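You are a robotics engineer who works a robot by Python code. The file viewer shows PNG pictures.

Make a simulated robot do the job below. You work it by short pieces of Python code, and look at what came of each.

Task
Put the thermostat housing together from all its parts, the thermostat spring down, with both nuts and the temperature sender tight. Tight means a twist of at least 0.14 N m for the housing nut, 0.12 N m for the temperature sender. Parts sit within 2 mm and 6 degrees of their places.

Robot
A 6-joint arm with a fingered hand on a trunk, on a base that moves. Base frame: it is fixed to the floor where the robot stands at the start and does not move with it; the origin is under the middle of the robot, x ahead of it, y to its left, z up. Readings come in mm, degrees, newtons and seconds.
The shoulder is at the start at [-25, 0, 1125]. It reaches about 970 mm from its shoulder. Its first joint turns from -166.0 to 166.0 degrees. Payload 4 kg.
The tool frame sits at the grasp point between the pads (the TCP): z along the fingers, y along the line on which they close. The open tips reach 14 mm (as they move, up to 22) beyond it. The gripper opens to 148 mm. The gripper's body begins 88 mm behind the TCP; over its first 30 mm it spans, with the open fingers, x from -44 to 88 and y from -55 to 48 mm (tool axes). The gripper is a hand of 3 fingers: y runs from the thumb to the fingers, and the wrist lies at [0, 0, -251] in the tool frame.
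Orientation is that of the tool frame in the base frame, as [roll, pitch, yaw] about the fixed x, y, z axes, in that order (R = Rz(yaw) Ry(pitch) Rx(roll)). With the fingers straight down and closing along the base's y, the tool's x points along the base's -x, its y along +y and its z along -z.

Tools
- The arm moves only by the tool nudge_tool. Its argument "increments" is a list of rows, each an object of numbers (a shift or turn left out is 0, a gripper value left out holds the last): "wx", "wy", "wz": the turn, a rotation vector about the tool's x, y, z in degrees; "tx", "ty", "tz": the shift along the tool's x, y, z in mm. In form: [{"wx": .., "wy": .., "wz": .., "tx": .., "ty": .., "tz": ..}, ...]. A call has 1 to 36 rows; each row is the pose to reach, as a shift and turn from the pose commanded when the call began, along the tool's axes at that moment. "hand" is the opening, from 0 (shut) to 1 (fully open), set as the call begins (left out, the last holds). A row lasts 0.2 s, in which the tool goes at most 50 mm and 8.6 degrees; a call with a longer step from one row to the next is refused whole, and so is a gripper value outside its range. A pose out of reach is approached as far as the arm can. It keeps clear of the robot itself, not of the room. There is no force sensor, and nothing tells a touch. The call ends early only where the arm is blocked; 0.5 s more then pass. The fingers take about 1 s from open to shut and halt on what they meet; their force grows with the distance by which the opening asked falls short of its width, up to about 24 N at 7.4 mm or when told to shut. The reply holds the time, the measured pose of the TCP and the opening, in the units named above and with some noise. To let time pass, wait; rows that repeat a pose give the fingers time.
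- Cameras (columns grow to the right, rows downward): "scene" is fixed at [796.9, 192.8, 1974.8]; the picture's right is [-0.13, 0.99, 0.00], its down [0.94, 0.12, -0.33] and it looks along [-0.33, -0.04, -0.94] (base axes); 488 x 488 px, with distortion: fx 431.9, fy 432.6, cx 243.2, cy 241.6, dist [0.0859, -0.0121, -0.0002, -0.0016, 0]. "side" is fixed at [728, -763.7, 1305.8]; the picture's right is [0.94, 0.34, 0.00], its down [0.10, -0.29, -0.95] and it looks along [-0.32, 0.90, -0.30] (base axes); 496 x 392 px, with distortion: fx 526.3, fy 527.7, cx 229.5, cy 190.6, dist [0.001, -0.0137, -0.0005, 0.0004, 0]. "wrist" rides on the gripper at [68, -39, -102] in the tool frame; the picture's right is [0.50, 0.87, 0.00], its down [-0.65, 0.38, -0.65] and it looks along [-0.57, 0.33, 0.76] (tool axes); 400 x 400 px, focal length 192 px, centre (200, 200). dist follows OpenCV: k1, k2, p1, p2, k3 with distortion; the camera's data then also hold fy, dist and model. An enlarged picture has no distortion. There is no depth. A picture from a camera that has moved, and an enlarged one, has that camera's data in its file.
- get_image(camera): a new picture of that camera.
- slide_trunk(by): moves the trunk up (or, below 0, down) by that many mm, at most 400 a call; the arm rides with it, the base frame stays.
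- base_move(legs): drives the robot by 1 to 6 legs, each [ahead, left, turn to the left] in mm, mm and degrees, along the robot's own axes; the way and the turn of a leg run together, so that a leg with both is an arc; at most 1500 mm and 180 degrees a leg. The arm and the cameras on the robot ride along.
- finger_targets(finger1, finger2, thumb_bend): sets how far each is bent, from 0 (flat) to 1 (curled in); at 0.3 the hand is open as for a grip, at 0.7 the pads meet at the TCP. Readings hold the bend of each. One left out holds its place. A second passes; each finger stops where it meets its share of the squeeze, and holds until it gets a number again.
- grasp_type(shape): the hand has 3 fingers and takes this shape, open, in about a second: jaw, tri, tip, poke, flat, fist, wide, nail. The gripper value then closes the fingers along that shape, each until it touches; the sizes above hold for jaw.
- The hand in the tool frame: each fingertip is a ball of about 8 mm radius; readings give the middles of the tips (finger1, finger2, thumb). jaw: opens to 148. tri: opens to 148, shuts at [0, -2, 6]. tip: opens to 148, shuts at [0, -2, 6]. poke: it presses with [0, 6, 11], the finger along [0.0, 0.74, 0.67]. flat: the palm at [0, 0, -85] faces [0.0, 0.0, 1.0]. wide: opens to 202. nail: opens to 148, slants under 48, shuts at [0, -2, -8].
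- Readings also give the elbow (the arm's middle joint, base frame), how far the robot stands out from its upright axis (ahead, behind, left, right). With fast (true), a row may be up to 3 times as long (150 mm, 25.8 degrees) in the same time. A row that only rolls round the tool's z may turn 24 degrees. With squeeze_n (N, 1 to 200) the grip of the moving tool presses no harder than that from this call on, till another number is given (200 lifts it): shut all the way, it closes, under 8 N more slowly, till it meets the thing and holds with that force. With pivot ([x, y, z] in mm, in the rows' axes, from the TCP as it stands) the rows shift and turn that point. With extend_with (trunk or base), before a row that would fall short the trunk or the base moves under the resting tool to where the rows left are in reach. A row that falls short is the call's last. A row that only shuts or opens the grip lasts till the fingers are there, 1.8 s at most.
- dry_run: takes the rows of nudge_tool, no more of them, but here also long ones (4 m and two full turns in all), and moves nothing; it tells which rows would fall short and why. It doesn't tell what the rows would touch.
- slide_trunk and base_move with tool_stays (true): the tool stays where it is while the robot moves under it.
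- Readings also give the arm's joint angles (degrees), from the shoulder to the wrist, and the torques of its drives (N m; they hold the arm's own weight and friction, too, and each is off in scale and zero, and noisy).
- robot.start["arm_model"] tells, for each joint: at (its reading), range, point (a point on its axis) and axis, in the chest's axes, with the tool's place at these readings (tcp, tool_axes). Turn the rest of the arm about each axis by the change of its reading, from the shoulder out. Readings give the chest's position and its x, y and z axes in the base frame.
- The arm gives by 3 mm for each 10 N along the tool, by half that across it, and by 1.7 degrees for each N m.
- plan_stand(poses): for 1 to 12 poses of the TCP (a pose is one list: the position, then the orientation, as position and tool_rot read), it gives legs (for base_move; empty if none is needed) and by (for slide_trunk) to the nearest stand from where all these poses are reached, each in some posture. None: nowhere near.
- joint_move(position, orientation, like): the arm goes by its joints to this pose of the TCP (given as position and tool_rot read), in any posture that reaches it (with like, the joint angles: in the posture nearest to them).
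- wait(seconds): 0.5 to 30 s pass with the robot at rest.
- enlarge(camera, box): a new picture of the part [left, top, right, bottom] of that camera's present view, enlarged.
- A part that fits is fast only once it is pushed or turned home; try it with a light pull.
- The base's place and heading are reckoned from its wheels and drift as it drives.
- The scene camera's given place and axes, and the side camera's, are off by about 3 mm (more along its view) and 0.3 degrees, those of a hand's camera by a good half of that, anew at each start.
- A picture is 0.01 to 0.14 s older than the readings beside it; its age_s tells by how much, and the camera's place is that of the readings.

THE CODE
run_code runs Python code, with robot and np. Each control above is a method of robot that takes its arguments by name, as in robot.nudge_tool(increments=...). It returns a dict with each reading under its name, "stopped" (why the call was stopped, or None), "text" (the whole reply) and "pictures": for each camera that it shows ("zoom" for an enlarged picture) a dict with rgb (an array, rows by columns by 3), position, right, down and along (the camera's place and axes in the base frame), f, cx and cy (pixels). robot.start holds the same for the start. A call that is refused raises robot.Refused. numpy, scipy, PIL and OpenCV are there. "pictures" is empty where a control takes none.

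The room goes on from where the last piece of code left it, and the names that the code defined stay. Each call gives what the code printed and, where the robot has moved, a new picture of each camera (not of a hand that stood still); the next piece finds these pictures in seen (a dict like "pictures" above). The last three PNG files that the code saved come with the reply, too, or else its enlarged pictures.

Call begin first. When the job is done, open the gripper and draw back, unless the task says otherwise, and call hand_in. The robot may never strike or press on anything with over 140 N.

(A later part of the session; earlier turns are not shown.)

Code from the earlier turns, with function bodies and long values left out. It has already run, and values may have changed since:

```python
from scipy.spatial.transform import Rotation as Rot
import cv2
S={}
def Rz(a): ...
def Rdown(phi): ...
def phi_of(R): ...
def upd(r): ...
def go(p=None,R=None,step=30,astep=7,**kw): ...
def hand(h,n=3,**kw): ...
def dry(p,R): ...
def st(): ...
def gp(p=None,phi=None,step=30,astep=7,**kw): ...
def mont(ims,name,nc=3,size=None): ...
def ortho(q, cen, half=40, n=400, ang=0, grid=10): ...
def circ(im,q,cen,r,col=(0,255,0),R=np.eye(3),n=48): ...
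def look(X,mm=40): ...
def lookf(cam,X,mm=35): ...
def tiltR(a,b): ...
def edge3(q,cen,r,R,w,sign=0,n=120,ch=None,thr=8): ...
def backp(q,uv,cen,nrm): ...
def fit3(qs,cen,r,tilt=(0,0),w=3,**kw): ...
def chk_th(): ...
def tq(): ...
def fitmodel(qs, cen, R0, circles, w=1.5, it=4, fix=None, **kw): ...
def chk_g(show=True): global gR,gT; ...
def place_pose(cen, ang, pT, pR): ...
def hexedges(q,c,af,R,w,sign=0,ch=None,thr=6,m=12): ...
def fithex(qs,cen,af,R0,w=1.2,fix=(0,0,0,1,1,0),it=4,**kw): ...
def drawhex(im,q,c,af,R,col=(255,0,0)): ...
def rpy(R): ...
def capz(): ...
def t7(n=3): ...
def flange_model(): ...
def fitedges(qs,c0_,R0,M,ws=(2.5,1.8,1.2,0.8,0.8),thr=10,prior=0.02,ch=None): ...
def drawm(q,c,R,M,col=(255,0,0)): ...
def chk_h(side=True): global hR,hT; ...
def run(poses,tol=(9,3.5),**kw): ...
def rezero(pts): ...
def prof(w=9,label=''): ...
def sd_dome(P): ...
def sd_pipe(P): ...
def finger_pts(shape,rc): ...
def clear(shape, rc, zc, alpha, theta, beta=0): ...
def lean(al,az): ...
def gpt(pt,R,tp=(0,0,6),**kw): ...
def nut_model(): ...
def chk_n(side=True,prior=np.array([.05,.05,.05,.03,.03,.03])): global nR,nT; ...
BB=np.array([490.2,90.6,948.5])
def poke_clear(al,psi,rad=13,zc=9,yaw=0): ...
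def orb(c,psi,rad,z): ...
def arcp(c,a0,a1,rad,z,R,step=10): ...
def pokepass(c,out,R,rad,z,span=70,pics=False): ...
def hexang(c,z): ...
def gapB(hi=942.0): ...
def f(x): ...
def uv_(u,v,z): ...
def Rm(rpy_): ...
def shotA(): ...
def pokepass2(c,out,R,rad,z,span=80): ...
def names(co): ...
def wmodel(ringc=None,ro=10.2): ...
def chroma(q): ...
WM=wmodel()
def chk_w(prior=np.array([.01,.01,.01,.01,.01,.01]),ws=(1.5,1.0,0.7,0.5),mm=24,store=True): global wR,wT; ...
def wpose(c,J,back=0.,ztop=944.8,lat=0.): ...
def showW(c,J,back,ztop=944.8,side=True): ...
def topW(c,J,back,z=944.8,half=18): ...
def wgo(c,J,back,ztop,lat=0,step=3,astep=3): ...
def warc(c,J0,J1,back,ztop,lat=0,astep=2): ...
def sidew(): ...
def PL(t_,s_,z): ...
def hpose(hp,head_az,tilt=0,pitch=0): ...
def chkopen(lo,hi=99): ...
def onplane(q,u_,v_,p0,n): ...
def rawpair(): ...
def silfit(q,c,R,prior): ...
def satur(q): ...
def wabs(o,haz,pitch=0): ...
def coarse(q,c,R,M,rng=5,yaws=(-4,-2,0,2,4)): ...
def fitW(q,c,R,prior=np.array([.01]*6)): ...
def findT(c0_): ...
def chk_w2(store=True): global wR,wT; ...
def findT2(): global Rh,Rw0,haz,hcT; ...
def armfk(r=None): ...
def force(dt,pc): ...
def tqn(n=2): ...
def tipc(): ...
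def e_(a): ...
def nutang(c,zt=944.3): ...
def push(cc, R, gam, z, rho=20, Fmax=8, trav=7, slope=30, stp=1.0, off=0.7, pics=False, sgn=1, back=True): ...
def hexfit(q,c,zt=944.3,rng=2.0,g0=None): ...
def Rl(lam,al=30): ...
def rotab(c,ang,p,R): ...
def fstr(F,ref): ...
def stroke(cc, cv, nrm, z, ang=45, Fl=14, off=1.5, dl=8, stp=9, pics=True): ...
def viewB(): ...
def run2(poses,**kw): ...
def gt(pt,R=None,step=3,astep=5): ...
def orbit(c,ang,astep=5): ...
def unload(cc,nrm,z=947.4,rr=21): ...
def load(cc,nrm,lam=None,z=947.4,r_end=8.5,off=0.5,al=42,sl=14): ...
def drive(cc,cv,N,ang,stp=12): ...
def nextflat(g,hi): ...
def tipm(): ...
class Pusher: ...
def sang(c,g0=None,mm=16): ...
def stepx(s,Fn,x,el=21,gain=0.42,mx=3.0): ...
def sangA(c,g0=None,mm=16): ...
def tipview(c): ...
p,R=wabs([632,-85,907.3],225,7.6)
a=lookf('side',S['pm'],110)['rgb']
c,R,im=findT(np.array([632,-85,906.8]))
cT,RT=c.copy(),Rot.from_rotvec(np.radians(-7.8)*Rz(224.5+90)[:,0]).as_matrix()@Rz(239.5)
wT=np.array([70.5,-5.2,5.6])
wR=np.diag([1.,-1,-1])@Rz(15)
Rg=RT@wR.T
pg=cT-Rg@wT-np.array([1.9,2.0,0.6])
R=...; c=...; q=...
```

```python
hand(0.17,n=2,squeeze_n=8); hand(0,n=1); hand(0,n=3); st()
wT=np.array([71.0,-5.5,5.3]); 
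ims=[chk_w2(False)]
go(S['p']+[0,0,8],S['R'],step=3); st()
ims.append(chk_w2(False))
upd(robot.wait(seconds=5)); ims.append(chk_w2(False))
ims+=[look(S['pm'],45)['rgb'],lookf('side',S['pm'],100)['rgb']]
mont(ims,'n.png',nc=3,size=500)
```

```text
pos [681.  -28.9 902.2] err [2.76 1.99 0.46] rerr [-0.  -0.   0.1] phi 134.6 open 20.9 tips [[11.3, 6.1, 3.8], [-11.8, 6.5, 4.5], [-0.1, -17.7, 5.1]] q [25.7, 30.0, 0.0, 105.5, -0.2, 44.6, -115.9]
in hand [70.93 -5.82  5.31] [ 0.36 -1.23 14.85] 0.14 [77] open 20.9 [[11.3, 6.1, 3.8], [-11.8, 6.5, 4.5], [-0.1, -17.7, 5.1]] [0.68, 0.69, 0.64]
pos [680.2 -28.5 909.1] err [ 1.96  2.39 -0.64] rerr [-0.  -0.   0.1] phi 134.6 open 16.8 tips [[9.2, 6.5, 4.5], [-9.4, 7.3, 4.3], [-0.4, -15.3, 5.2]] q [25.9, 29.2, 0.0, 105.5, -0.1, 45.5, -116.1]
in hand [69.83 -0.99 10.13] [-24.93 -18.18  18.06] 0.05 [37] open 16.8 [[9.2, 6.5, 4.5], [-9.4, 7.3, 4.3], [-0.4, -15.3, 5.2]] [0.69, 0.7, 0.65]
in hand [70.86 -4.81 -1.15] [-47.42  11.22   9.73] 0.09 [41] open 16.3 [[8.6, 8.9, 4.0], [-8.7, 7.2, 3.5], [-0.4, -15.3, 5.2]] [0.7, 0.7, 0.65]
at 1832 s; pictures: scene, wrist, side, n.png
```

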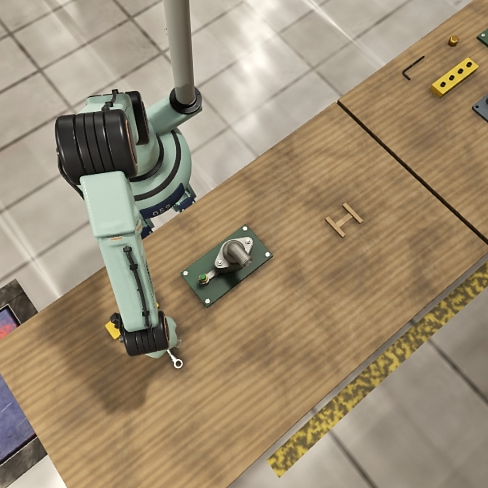

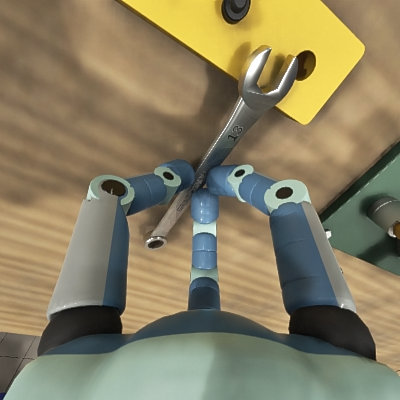

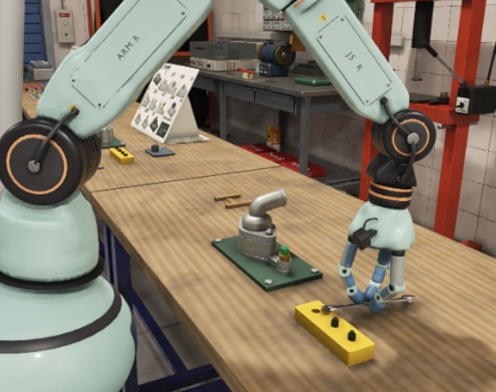

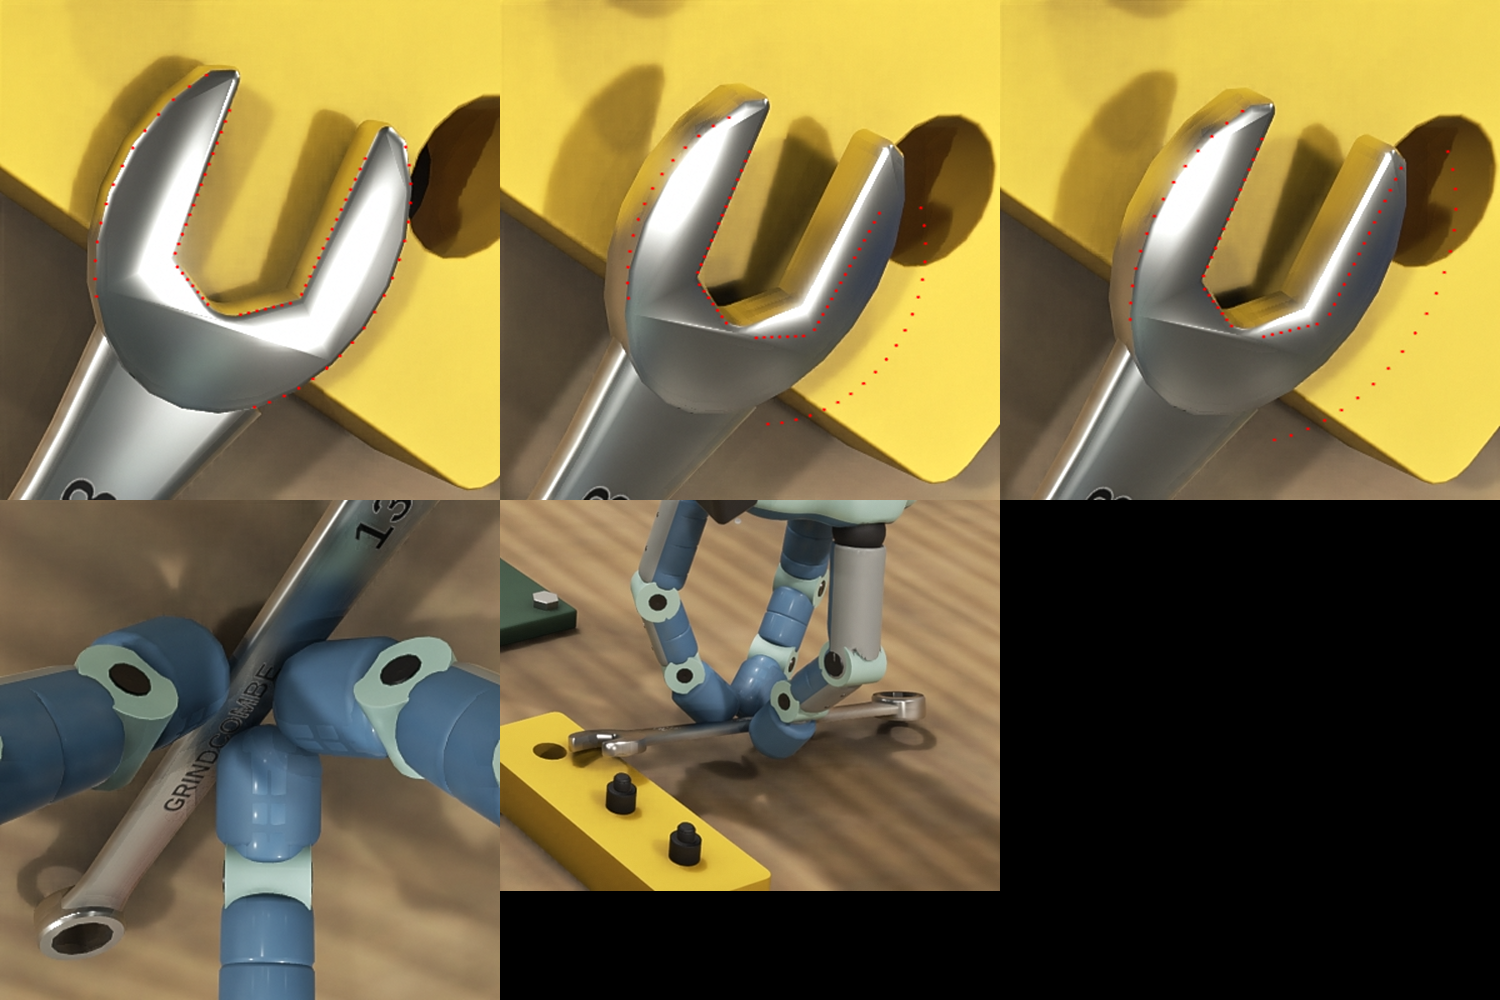

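```python
FL=np.diag([1.,-1,-1])
def wRof(roll,pitch=0,yaw=0): return FL@Rz(yaw)@Rm([0,pitch,0])@Rm([roll,0,0])@Rz(15)
def wang(R_):
    M=FL@R_@Rz(-15); return rpy(M)
def msfit(q,T0,rolls,pitch=0,rng=5):
    qq=satur(q); out=[]
    for r_ in rolls:
        c,R=coarse(qq,q['ap']+q['aR']@T0,q['aR']@wRof(r_,pitch),WM,rng=rng,yaws=(-3,0,3))
        c,R,e,n=fitedges([qq],c,R,WM,ws=(1.5,1.0,0.7,0.5),prior=np.array([.01]*6))
        out.append((n[0]-100*e,q['aR'].T@(c-q['ap']),q['aR'].T@R,c,R,e,n[0]))
    out.sort(key=lambda o:-o[0]); return out
q=look(S['p']+S['R']@np.array([71,-3,8]),26)
o=msfit(q,np.array([71,-3,8.]),(15,25,35,45,55))
for x in o: print(x[1],wang(x[2]),round(x[5],2),x[6])
s_=lookf('side',o[0][3],30)
mont([drawm(q,o[0][3],o[0][4],WM),drawm(s_,o[0][3],o[0][4],WM)],'n.png',nc=2,size=600)
```

```text
[70.71 -2.29  8.38] [19.93 -0.41 -0.15] 0.11 76
[70.7  -2.29  8.37] [19.96 -0.45 -0.11] 0.12 76
[71.53 -7.23 -0.86] [41.39 -2.69  4.14] 0.04 33
[ 72.19 -17.28 -30.86] [49.75  1.94  6.09] 0.05 32
[70.75 -1.18  7.34] [ 53.35 -12.01   6.62] 0.04 16
at 1832 s; pictures: n.png
```

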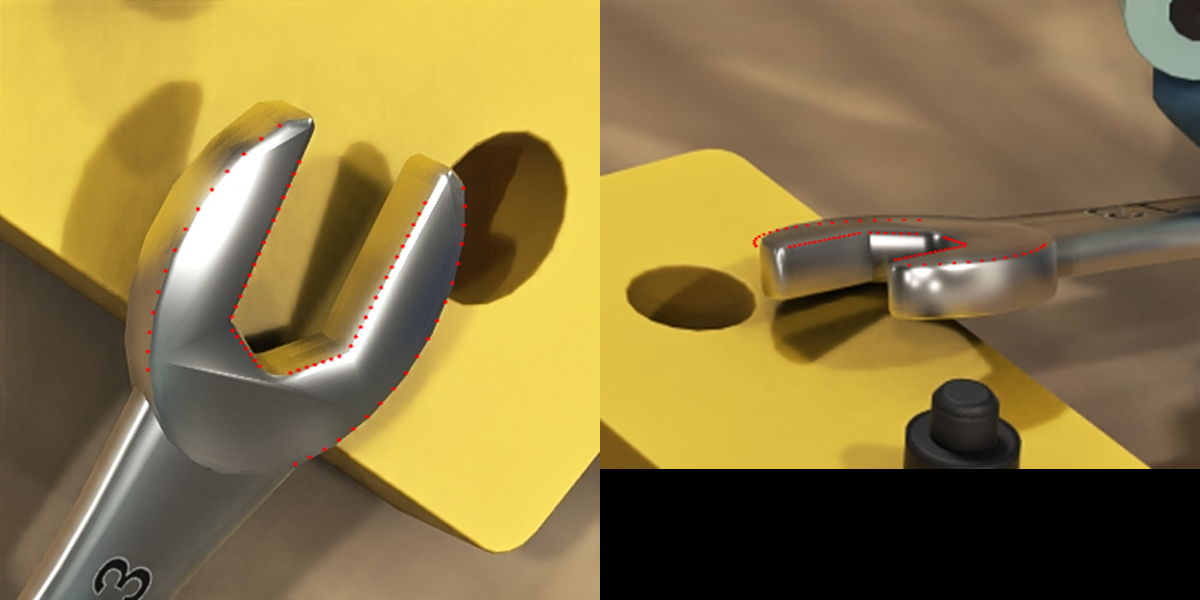

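```python
wT,wR=o[0][1],o[0][2]
def trk(store=True,side=True,dr=(0,-8,8),half=26):
    global wT,wR
    q=look(S['p']+S['R']@wT,half); a=wang(wR)
    o=msfit(q,wT,[a[0]+d for d in dr],rng=3 if len(dr)<4 else 5)
    b=o[0]; print('t %.0f in hand'%S['r']['time_s'],b[1],wang(b[2]),round(b[5],2),b[6],'| open',S['r']['opening'],S['r']['fingertips'])
    if store and b[6]>55: wT,wR=b[1],b[2]
    ims=[drawm(q,b[3],b[4],WM)]
    if side: ims.append(drawm(lookf('side',b[3],30),b[3],b[4],WM))
    return ims
go(S['p']+[0,0,5],S['R'],step=2)
ims=trk()
upd(robot.wait(seconds=4)); ims+=trk()
mont(ims,'n.png',nc=2,size=500)
```

```text
t 1833 in hand [70.82 -2.31  8.99] [19.79  0.41 -0.35] 0.12 77 | open 16.3 [[8.6, 8.9, 4.0], [-8.7, 7.2, 3.5], [-0.4, -15.3, 5.2]]
t 1837 in hand [70.84 -2.18  9.38] [19.51  0.45 -0.34] 0.12 76 | open 16.3 [[8.6, 8.9, 4.0], [-8.7, 7.2, 3.5], [-0.4, -15.3, 5.2]]
at 1837 s; pictures: scene, wrist, side, n.png
```

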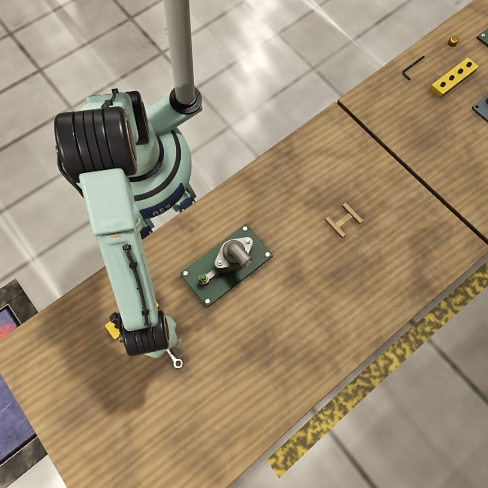

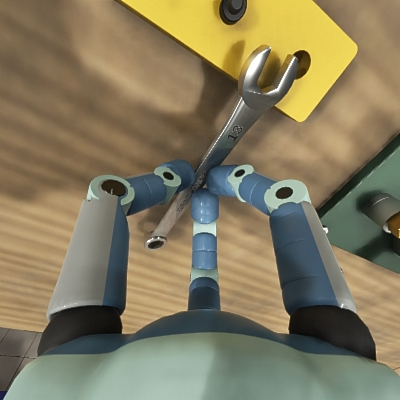

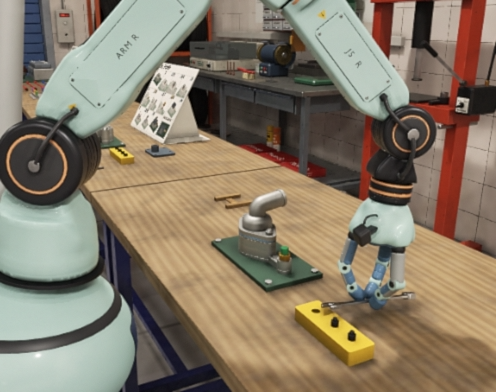

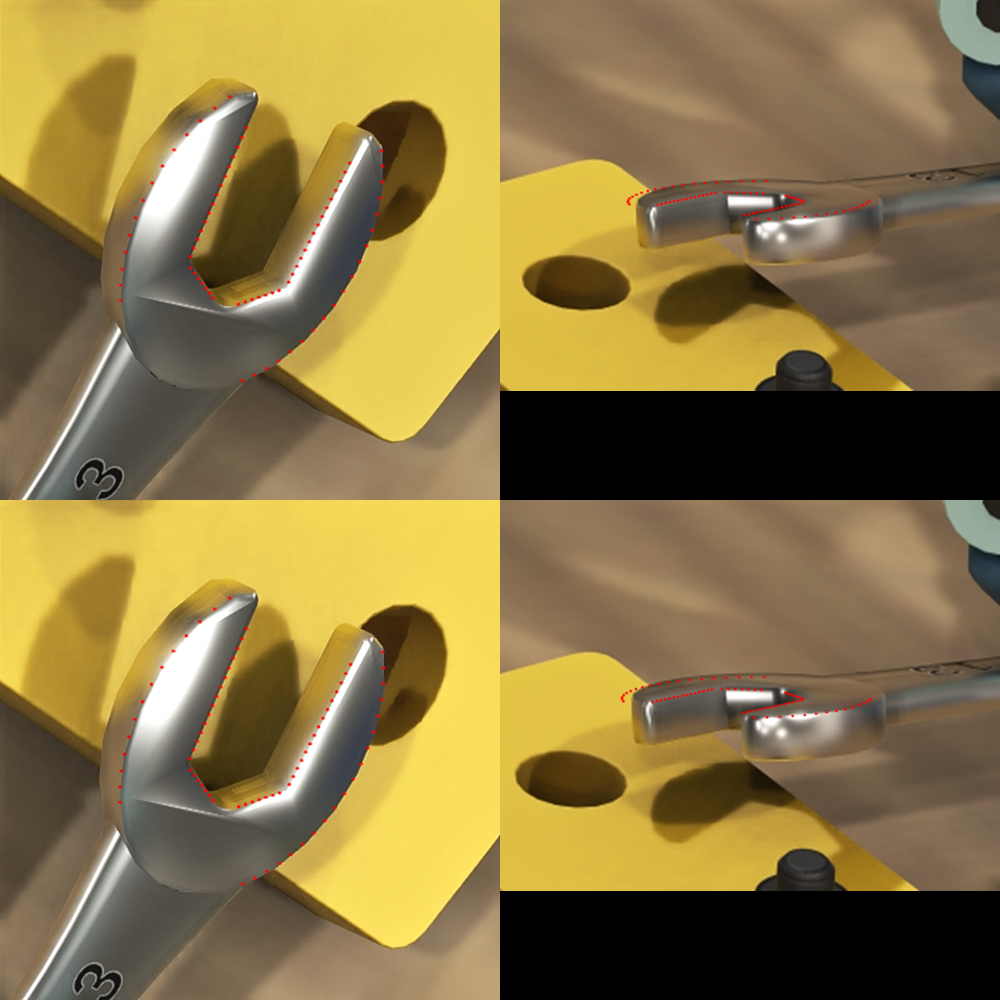

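```python
OFFW=np.array([0.9,0.6,0.])
for J in (95,70,50,40):
    p,R=wpose(BB,J,0,944.5); print(J,p,dry(p,R)[:150].replace('\n',' '))
gp([670,-35,935],phi=130,step=12,astep=4); chkopen(14.5)
gp([560,-50,958],phi=60,step=20,astep=7); chkopen(14.5)
gp([478,-15,962],phi=-10,step=20,astep=7); chkopen(14.5)
ims=trk()
wgo(BB,95,22,955,step=8,astep=5); st()
ims+=trk()
mont(ims,'n.png',nc=2,size=500)
```

```text
95 [476.76  17.27 953.69] would fall short: row 1 (row 1: joint 3 at its end (1 is at the shoulder); short by 42.0 mm and 29.0 degrees; the last pose is in reach with the trunk
70 [447.2   29.39 953.69] every row is in reach fingertips at the last pose, as now bent (base frame): [[460.0, 32.0, 952.0], [450.0, 19.0, 952.0], [438.0, 37.0, 944.0]]
50 [429.    47.45 953.69] would fall short: row 1 (row 1: joint 6 at its end (1 is at the shoulder); short by 113.0 mm and 74.0 degrees; another posture of the arm reaches the 
40 [422.53  58.56 953.69] would fall short: row 1 (row 1: joint 6 at its end (1 is at the shoulder); short by 109.0 mm and 65.0 degrees; another posture of the arm reaches the 
t 1843 in hand [71.08 -3.3   7.5 ] [21.77  3.87 -1.17] 0.06 54 | open 15.9 [[6.8, 8.0, 4.4], [-8.0, 7.5, 3.2], [-0.4, -15.3, 5.2]]
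STOPPED None 3.749008902321064 11.621061968166858
Traceback (most recent call last):
  File "code203", line 8, in <module>
    wgo(BB,95,22,955,step=8,astep=5); st()
    ~~~^^^^^^^^^^^^^^^^^^^^^^^^^^^^^
  File "code134", line 2, in wgo
    p,R=wpose(c,J,back,ztop,lat); return go(p,R,step=step,astep=astep)
                                         ~~^^^^^^^^^^^^^^^^^^^^^^^^^^^
  File "code9", line 39, in go
    return run(interp(S['p'],S['R'],p,R,step,astep),**kw)
  File "code76", line 14, in run
    raise RuntimeError(r['text'])
RuntimeError: time_s: 1843.3
position: [479.4, -8.3, 963.8]
tool_rot: [172.1, 0.0, 80.4]
opening: 15.9
shape: jaw
bend: [0.7, 0.7, 0.65]
fingertips: [[6.8, 8.0, 4.4], [-8.0, 7.5, 3.2], [-0.4, -15.3, 5.2]]
joint angles: [7.0, -3.3, 0.0, 146.6, -11.7, 24.3, 57.6]
joint torques: [0.11, -7.83, -0.17, -4.01, -0.05, -0.11, -0.04]
elbow: [281.0, -119.5, 1492.7]
out of reach, approached as far as the arm can: row 3 (row 3: joint 3 at its end (1 is at the shoulder); short by 2.0 mm and 7.0 degrees)
joints allow a turn about the tool's z of: [110.0, -230.0]
trunk travel left (down, up): [-275.0, 42.0]
robot x, y, heading: [250.0, -148.9, 44.2]
stands out: [314.0, 278.0, 331.0, 260.0]
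chest position: [214.1, -187.1, 1129.3]
chest axes: [[0.7088, 0.6928, -0.133], [-0.699, 0.7151, 0.0001], [0.0951, 0.0929, 0.9911]]
at 1843 s; pictures: scene, wrist, side, 2518_zoom.png, 2519_zoom.png
```

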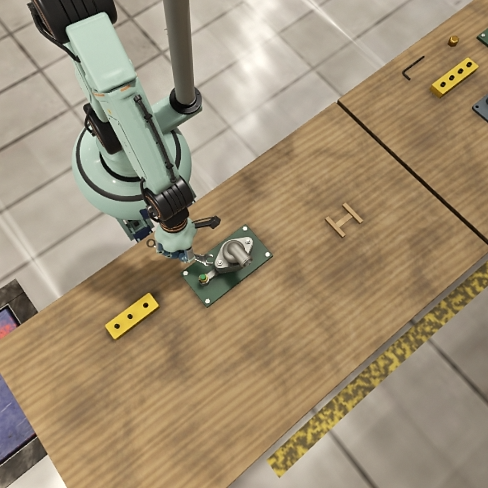

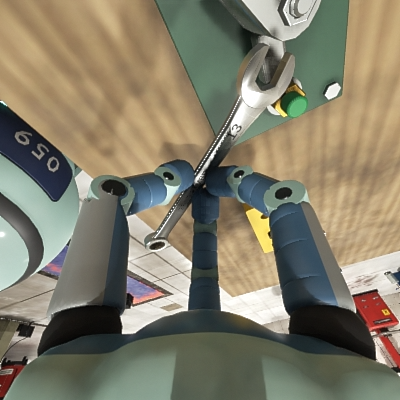

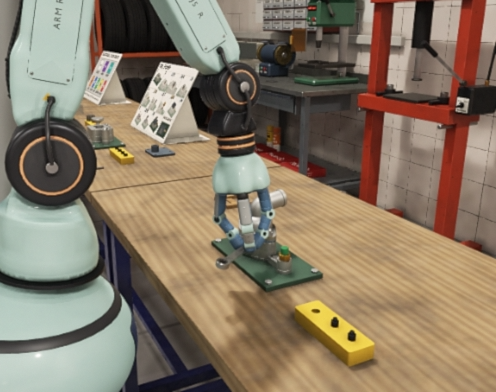

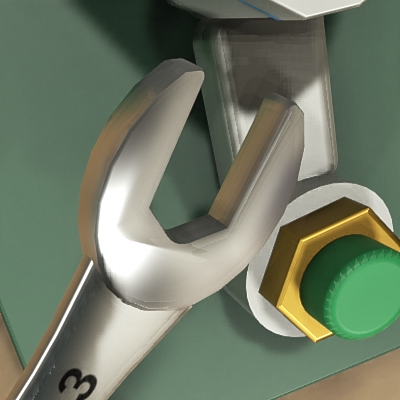

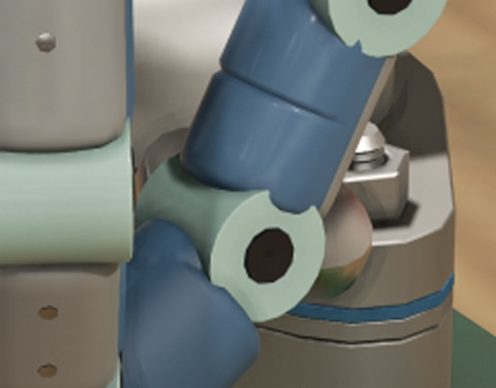

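```python
print(wT,wang(wR))
go([485,-12,966],Rdown(-10),step=5,astep=3); S['phi']=-10
ps=[(orb(BB,ps_,102,968),Rdown(ps_+90)) for ps_ in np.arange(-92,1,7.6)]
run(ps); S['phi']=phi_of(S['R']); chkopen(14)
ims=trk(dr=(0,5,-5,10))
for J in (215,195,175):
    p,R=wpose(BB,J,0,944.5); print(J,p,dry(p,R)[:150].replace('\n',' '))
mont(ims,'n.png',nc=2,size=500); st()
```

```text
[70.84 -2.18  9.38] [19.51  0.45 -0.34]
t 1848 in hand [71.04 -3.4  10.17] [22.04  2.78  0.27] 0.09 74 | open 15.6 [[6.8, 8.0, 4.4], [-8.0, 7.5, 3.2], [-0.4, -15.3, 5.2]]
215 [558.8  116.47 951.88] every row is in reach fingertips at the last pose, as now bent (base frame): [[550.0, 122.0, 951.0], [565.0, 126.0, 951.0], [564.0, 104.0, 941.0]]
195 [563.66  91.1  951.88] every row is in reach fingertips at the last pose, as now bent (base frame): [[558.0, 99.0, 951.0], [573.0, 98.0, 951.0], [565.0, 78.0, 941.0]]
175 [559.55  65.6  951.88] every row is in reach fingertips at the last pose, as now bent (base frame): [[557.0, 76.0, 951.0], [571.0, 70.0, 951.0], [556.0, 54.0, 941.0]]
pos [594.6  88.6 968.5] err [ 2.41 -0.58  0.5 ] rerr [-0.  -0.2 -0.2] phi 89.0 open 15.6 tips [[6.8, 8.0, 4.4], [-8.0, 7.5, 3.2], [-0.4, -15.3, 5.2]] q [9.2, 15.8, 0.0, 115.6, 1.7, 41.0, -55.0]
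at 1847 s; pictures: scene, wrist, side, n.png
```

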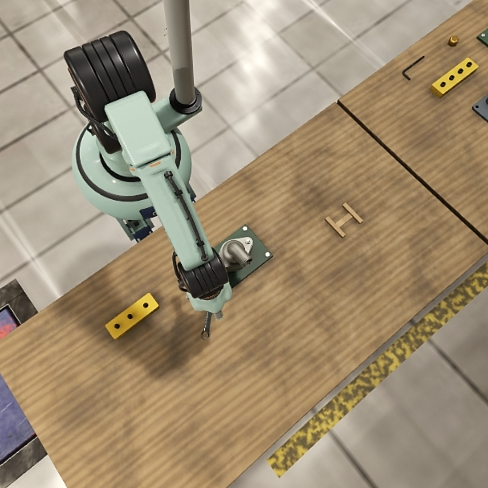

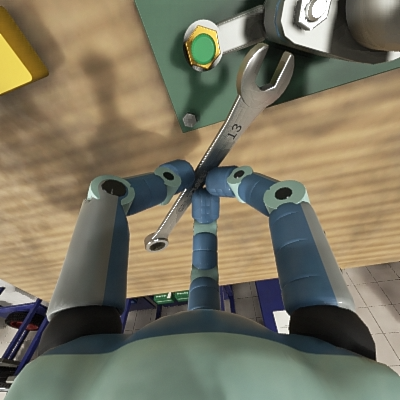

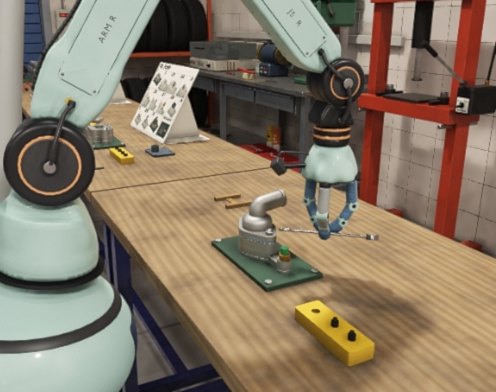

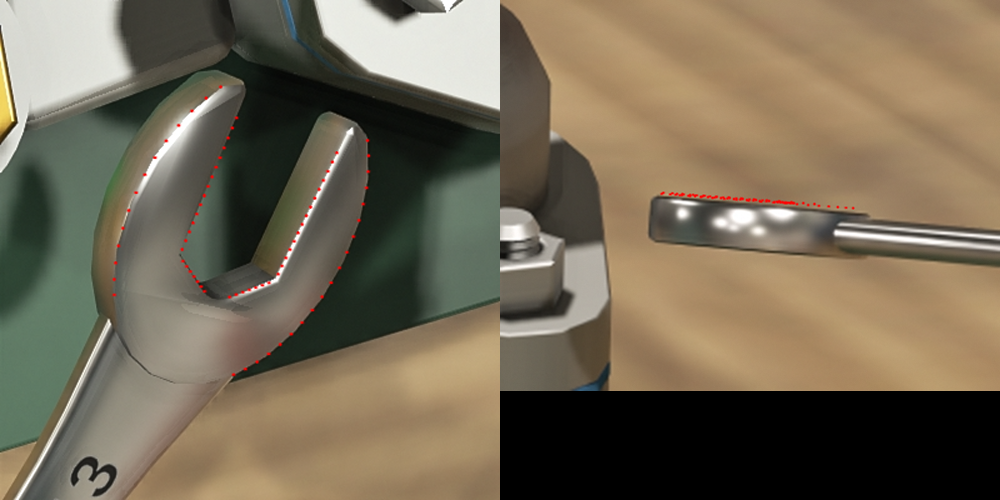

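```python
def relw(c,g0,store=True,zt=944.3,side=True,back=10,J=None):
    global wT,wR
    cen=(S['p']+S['R']@wT+np.r_[c[:2],944.5])/2
    q=look(cen,20+back/2); a=wang(wR)
    o=msfit(q,wT,[a[0]+d for d in (0,-4,4)],pitch=a[1],rng=3); b=o[0]
    ga,d,s_,im=hexfit(q,np.r_[c[:2],0.],zt=zt,rng=2.5,g0=g0)
    cn=np.r_[c[:2]+d,zt]; cw,Rw=b[3],b[4]; e=Rw.T@(cn-cw); an=rpy(Rw)
    print('t %.0f hand'%S['r']['time_s'],b[1],wang(b[2]),round(b[5],2),b[6],'open',S['r']['opening'])
    print(' head',cw,an,'| nut',cn,'%.1f'%ga,round(s_),'| back %.2f lat %.2f dz %.2f dJ %.1f'%(e[0]-3,e[1],-e[2],(an[2]-ga+30)%60-30))
    if store and b[6]>50: wT,wR=b[1],b[2]
    q2=dict(q); q2['rgb']=im; ims=[drawm(q2,cw,Rw,WM)]
    if side:
        s2=lookf('side',cen,24); i2=drawm(s2,cw,Rw,WM); circ(i2,s2,np.r_[cn[:2],948.55],3.0); ims.append(i2)
    return dict(e=e,cw=cw,Rw=Rw,cn=cn,ga=ga,q=q,ims=ims,n=b[6])
wgo(BB,215,24,954,step=8,astep=5)
wgo(BB,215,17,947,step=4,astep=3); chkopen(14)
m=relw(BB,35,back=17)
mont(m['ims'],'n.png',nc=2,size=700); st()
```

```text
t 1850 hand [71.02 -2.48 12.06] [20.55  0.89  0.74] 0.09 74 open 15.6
 head [505.93 102.22 944.24] [  -1.86   -1.06 -143.92] | nut [488.95  92.1  944.3 ] 35.5 441 | back 16.68 lat -1.81 dz 0.36 dJ 0.6
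pos [573.9 125.8 953. ] err [ 1.17 -0.42 -1.38] rerr [-0.03 -0.09 -0.09] phi 109.7 open 15.6 tips [[6.8, 8.0, 4.4], [-7.0, 6.7, 2.6], [-0.4, -15.3, 5.2]] q [16.4, 19.2, 0.0, 117.6, 38.1, 42.0, -112.1]
at 1850 s; pictures: scene, wrist, side, n.png
```

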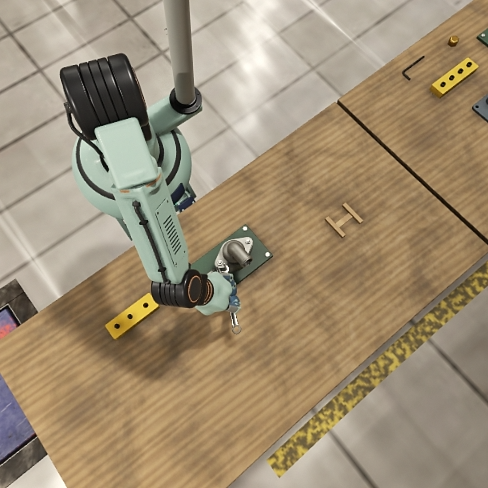

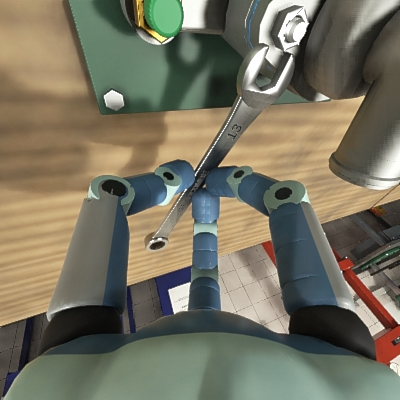

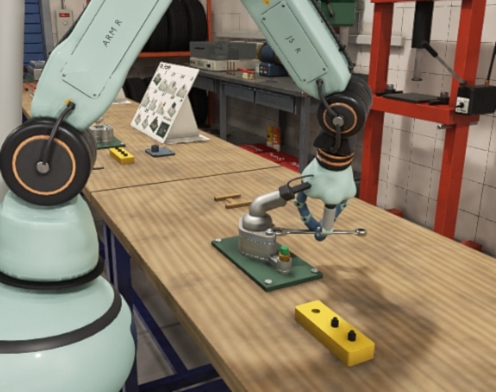

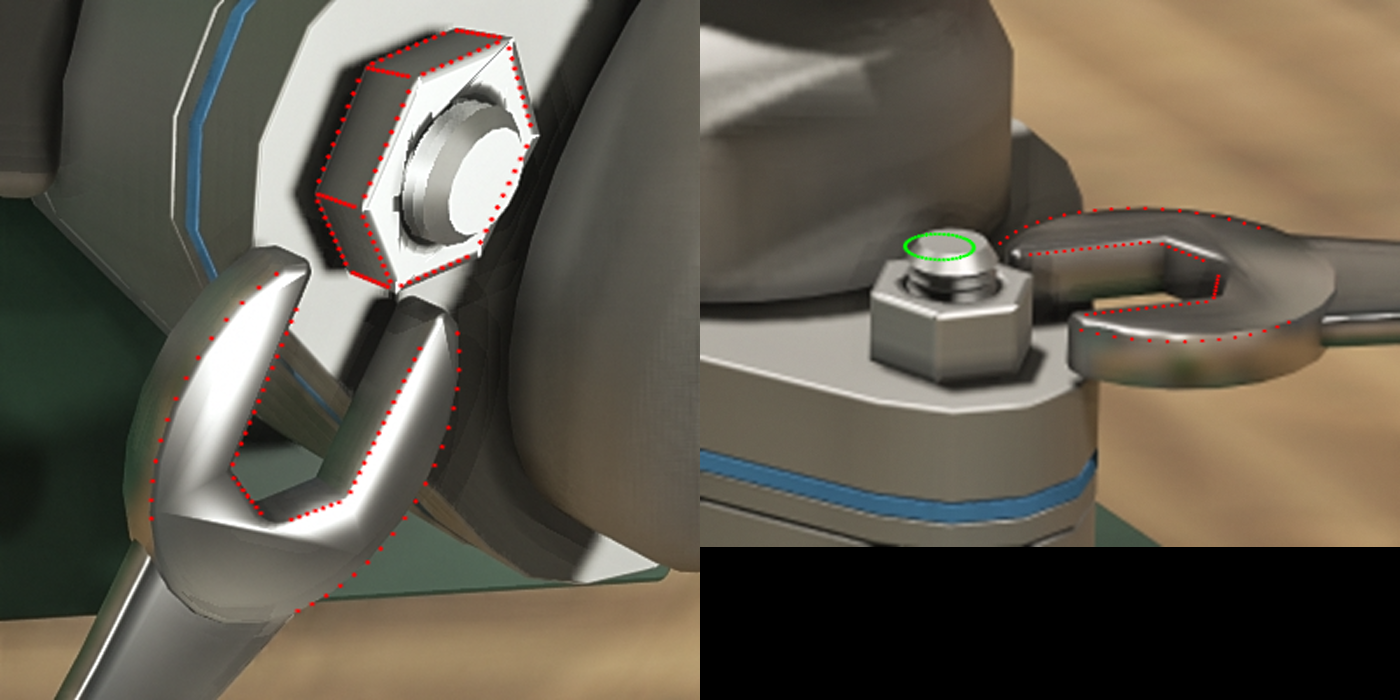

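```python
def scv(c,J,half=20,back=8,z=944.5):
    cen=np.r_[c[:2],z]-back*e_(J)
    q=lookf('scene',cen,half*1.2); im=ortho(q,cen,half,720,J-90,0); k=720/2/half
    for y_,col in ((-6.5,(255,0,0)),(6.5,(255,0,0)),(0,(0,255,255))):
        x_=int(round(359.5+y_*k))
        for yy in range(0,720,12): cv2.line(im,(x_,yy),(x_,yy+2),col,1)
    return q,im
q,im=scv(BB,215.3)
mont([im],'n.png',nc=1)
ps=[look(BB,20)['ap'] for i in range(6)]; print(np.array(ps)-S['p'], S['r']['time_s'])
```

```text
[[ 0.87 -0.78 -1.28]
 [ 0.87 -0.78 -1.28]
 [ 0.87 -0.78 -1.28]
 [ 0.87 -0.78 -1.28]
 [ 0.87 -0.78 -1.28]
 [ 0.87 -0.78 -1.28]] 1850.2
at 1850 s; pictures: n.png
```

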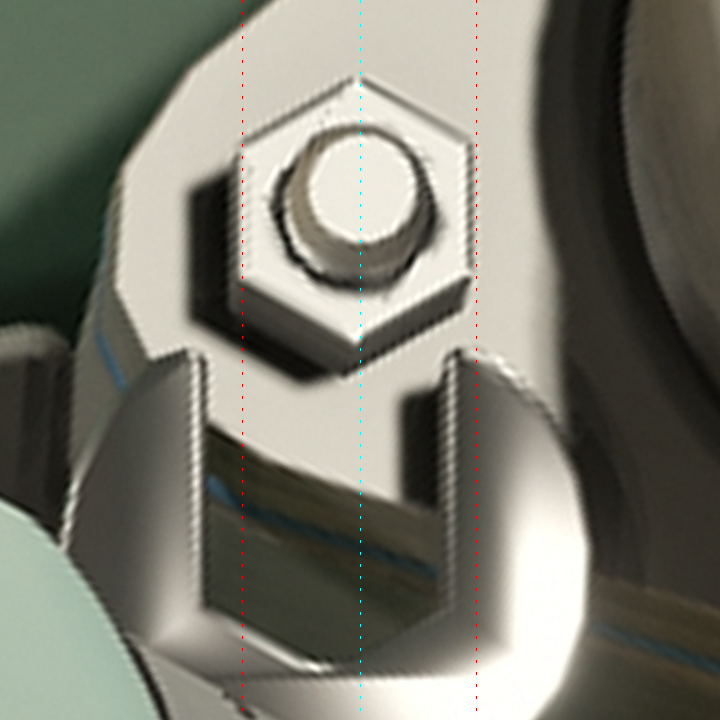

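```python
J=215.3
go(S['p']+1.7*e_(J-90)+2.5*e_(J),S['R'],step=3)
q,im=scv(BB,J); m=relw(BB,35,back=14)
mont([im]+m['ims'],'n.png',nc=3,size=600); st()
```

```text
t 1851 hand [71.03 -2.77 11.24] [21.27  2.   -0.42] 0.09 71 open 15.6
 head [502.49 102.16 945.25] [  -0.95   -0.69 -145.45] | nut [488.78  91.68 944.3 ] 35.5 463 | back 14.23 lat 0.87 dz 1.15 dJ -0.9
pos [569.2 126.1 954.1] err [-0.5  -0.06 -0.28] rerr [-0.03 -0.09 -0.19] phi 109.6 open 15.6 tips [[6.8, 8.0, 4.4], [-7.0, 6.7, 2.6], [-0.4, -15.3, 5.2]] q [16.1, 18.9, 0.0, 118.1, 38.2, 41.8, -112.0]
at 1851 s; pictures: scene, wrist, side, n.png
```

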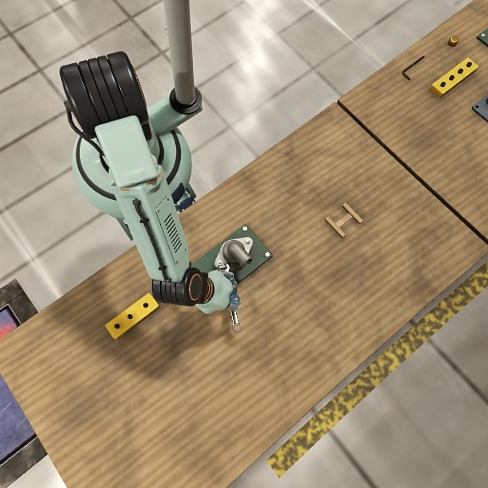

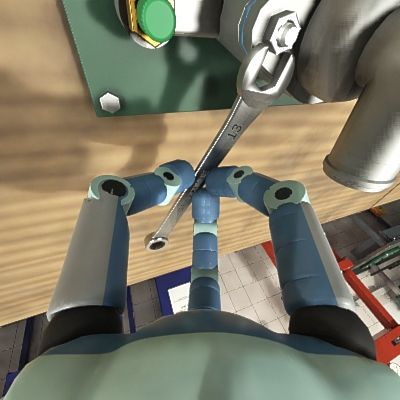

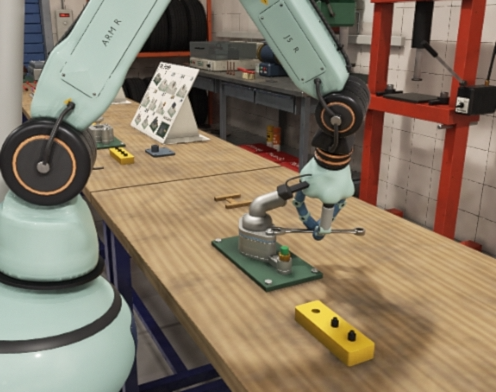

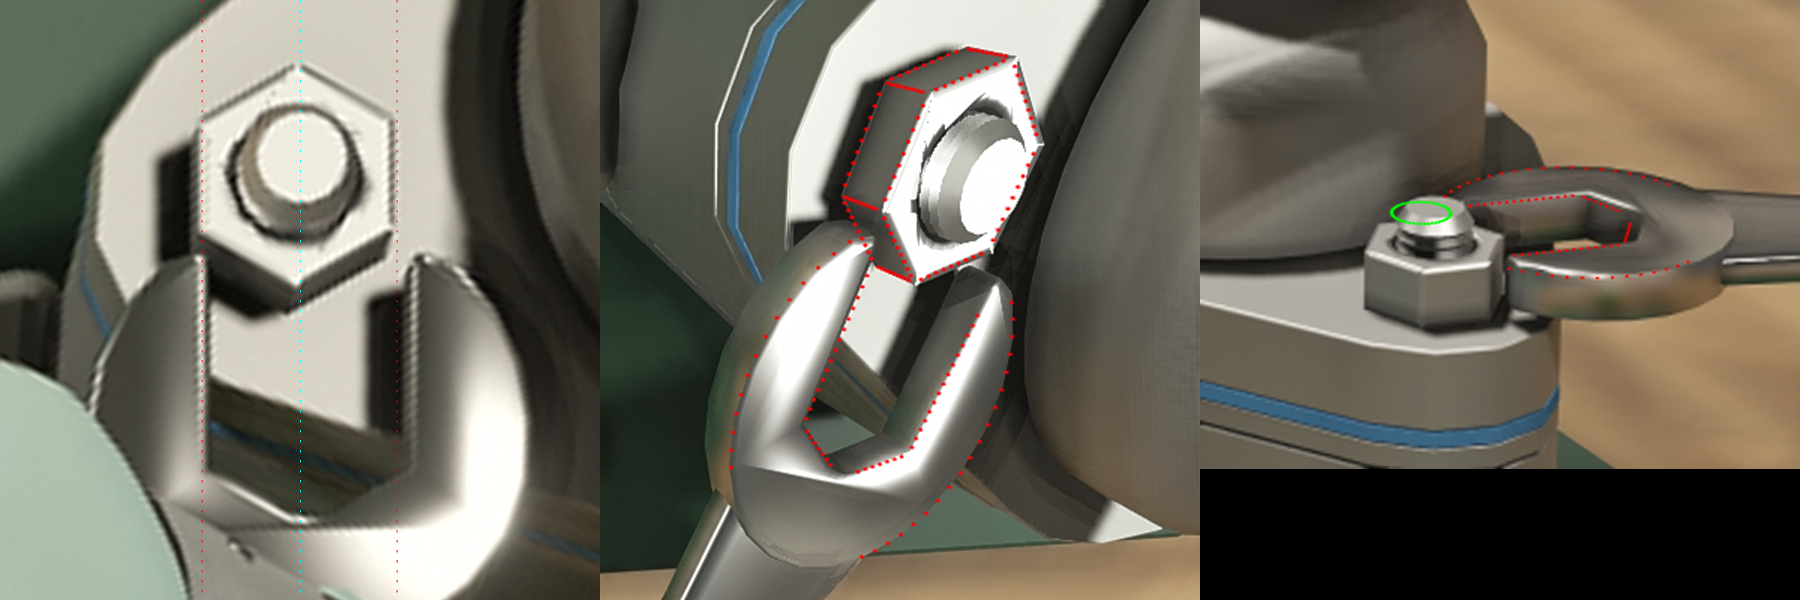

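```python
go(S['p']+0.7*e_(J+90)+0.8*e_(J)+[0,0,-0.4],S['R'],step=3)
q,im=scv(BB,J); m=relw(BB,35,back=13)
mont([im]+m['ims'],'n.png',nc=3,size=600); st()
```

```text
t 1851 hand [71.   -2.82 11.08] [21.48  1.56 -0.1 ] 0.07 67 open 15.6
 head [503.12 101.15 945.21] [  -0.87   -1.01 -145.01] | nut [489.12  91.93 944.3 ] 35.2 458 | back 13.74 lat -0.46 dz 1.21 dJ -0.3
pos [570.7 125.4 952.7] err [ 1.25  0.27 -1.28] rerr [-0.03 -0.09 -0.19] phi 109.6 open 15.6 tips [[6.8, 8.0, 4.4], [-7.0, 6.7, 2.6], [-0.4, -15.3, 5.2]] q [16.2, 18.9, 0.0, 118.1, 38.2, 41.8, -112.1]
at 1851 s; pictures: scene, wrist, side, n.png
```

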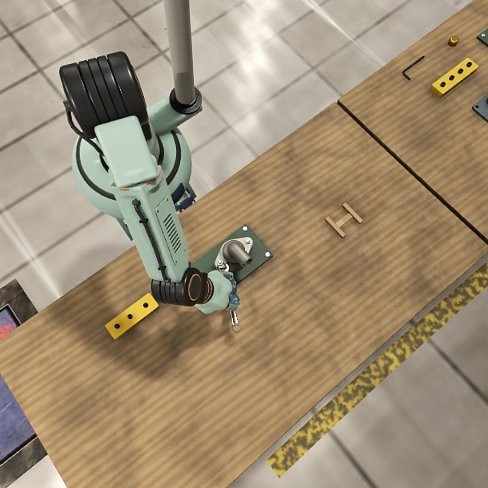

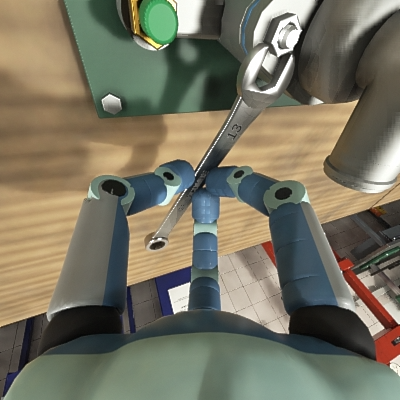

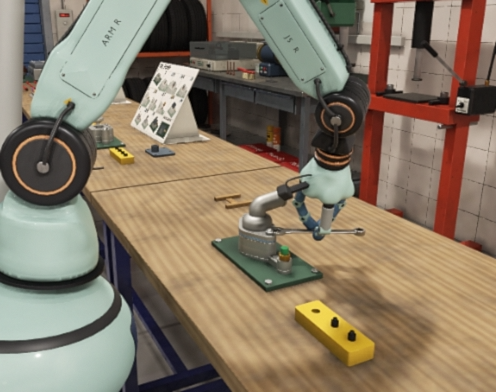

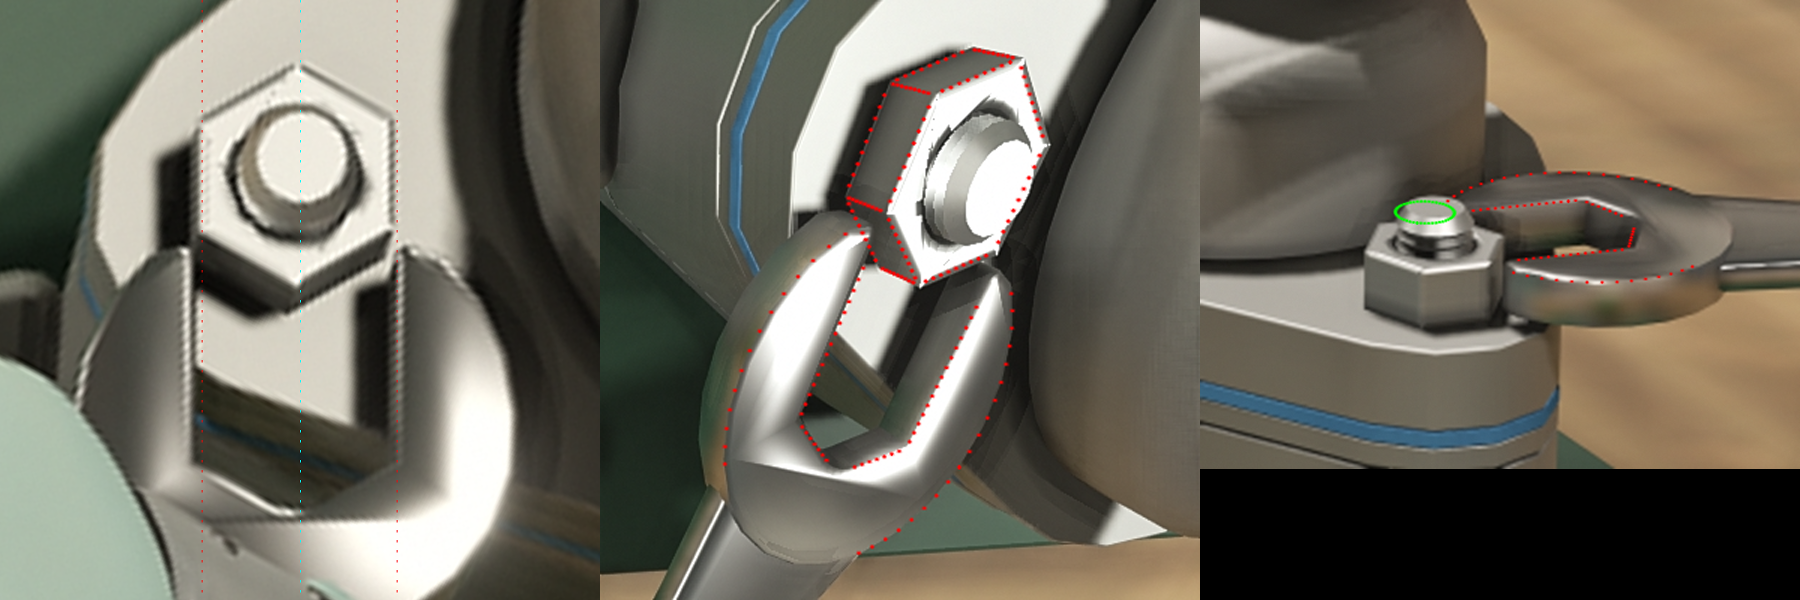

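```python
t0=tq()
go(S['p']+0.1*e_(J-90)+3*e_(J),S['R'],step=1.5)
q,im0=scv(BB,J); m=relw(BB,35,back=10,store=False)
ims=[im0]
if m['e'][0]-3<11.8 and abs(m['e'][1])<1:
    go(S['p']+10*e_(J)+[0,0,-0.4],S['R'],step=2.5)
    q,im=scv(BB,J); m=relw(BB,35,back=4,store=False); ims.append(im)
print(force(tq()-t0,S['pm'])[0])
mont(ims+m['ims'],'n.png',nc=2,size=600); st()
```

```text
t 1852 hand [72.3  -4.89 14.22] [15.56  0.89  3.17] 0.09 20 open 11.7
 head [499.51  98.01 941.78] [  -6.57    1.19 -141.74] | nut [489.2   91.85 944.3 ] 35.2 478 | back 8.85 lat -1.86 dz -2.57 dJ 3.0
[-0.27  0.01 -1.12]
pos [568.7 122.9 952.8] err [ 1.75 -0.58 -1.18] rerr [ 0.1  -0.15 -0.1 ] phi 109.7 open 11.7 tips [[4.9, 4.2, 1.9], [-5.2, 2.9, 2.0], [0.5, -9.0, 2.8]] q [16.3, 18.5, 0.0, 118.7, 38.3, 41.7, -112.4]
at 1853 s; pictures: scene, wrist, side, n.png
```

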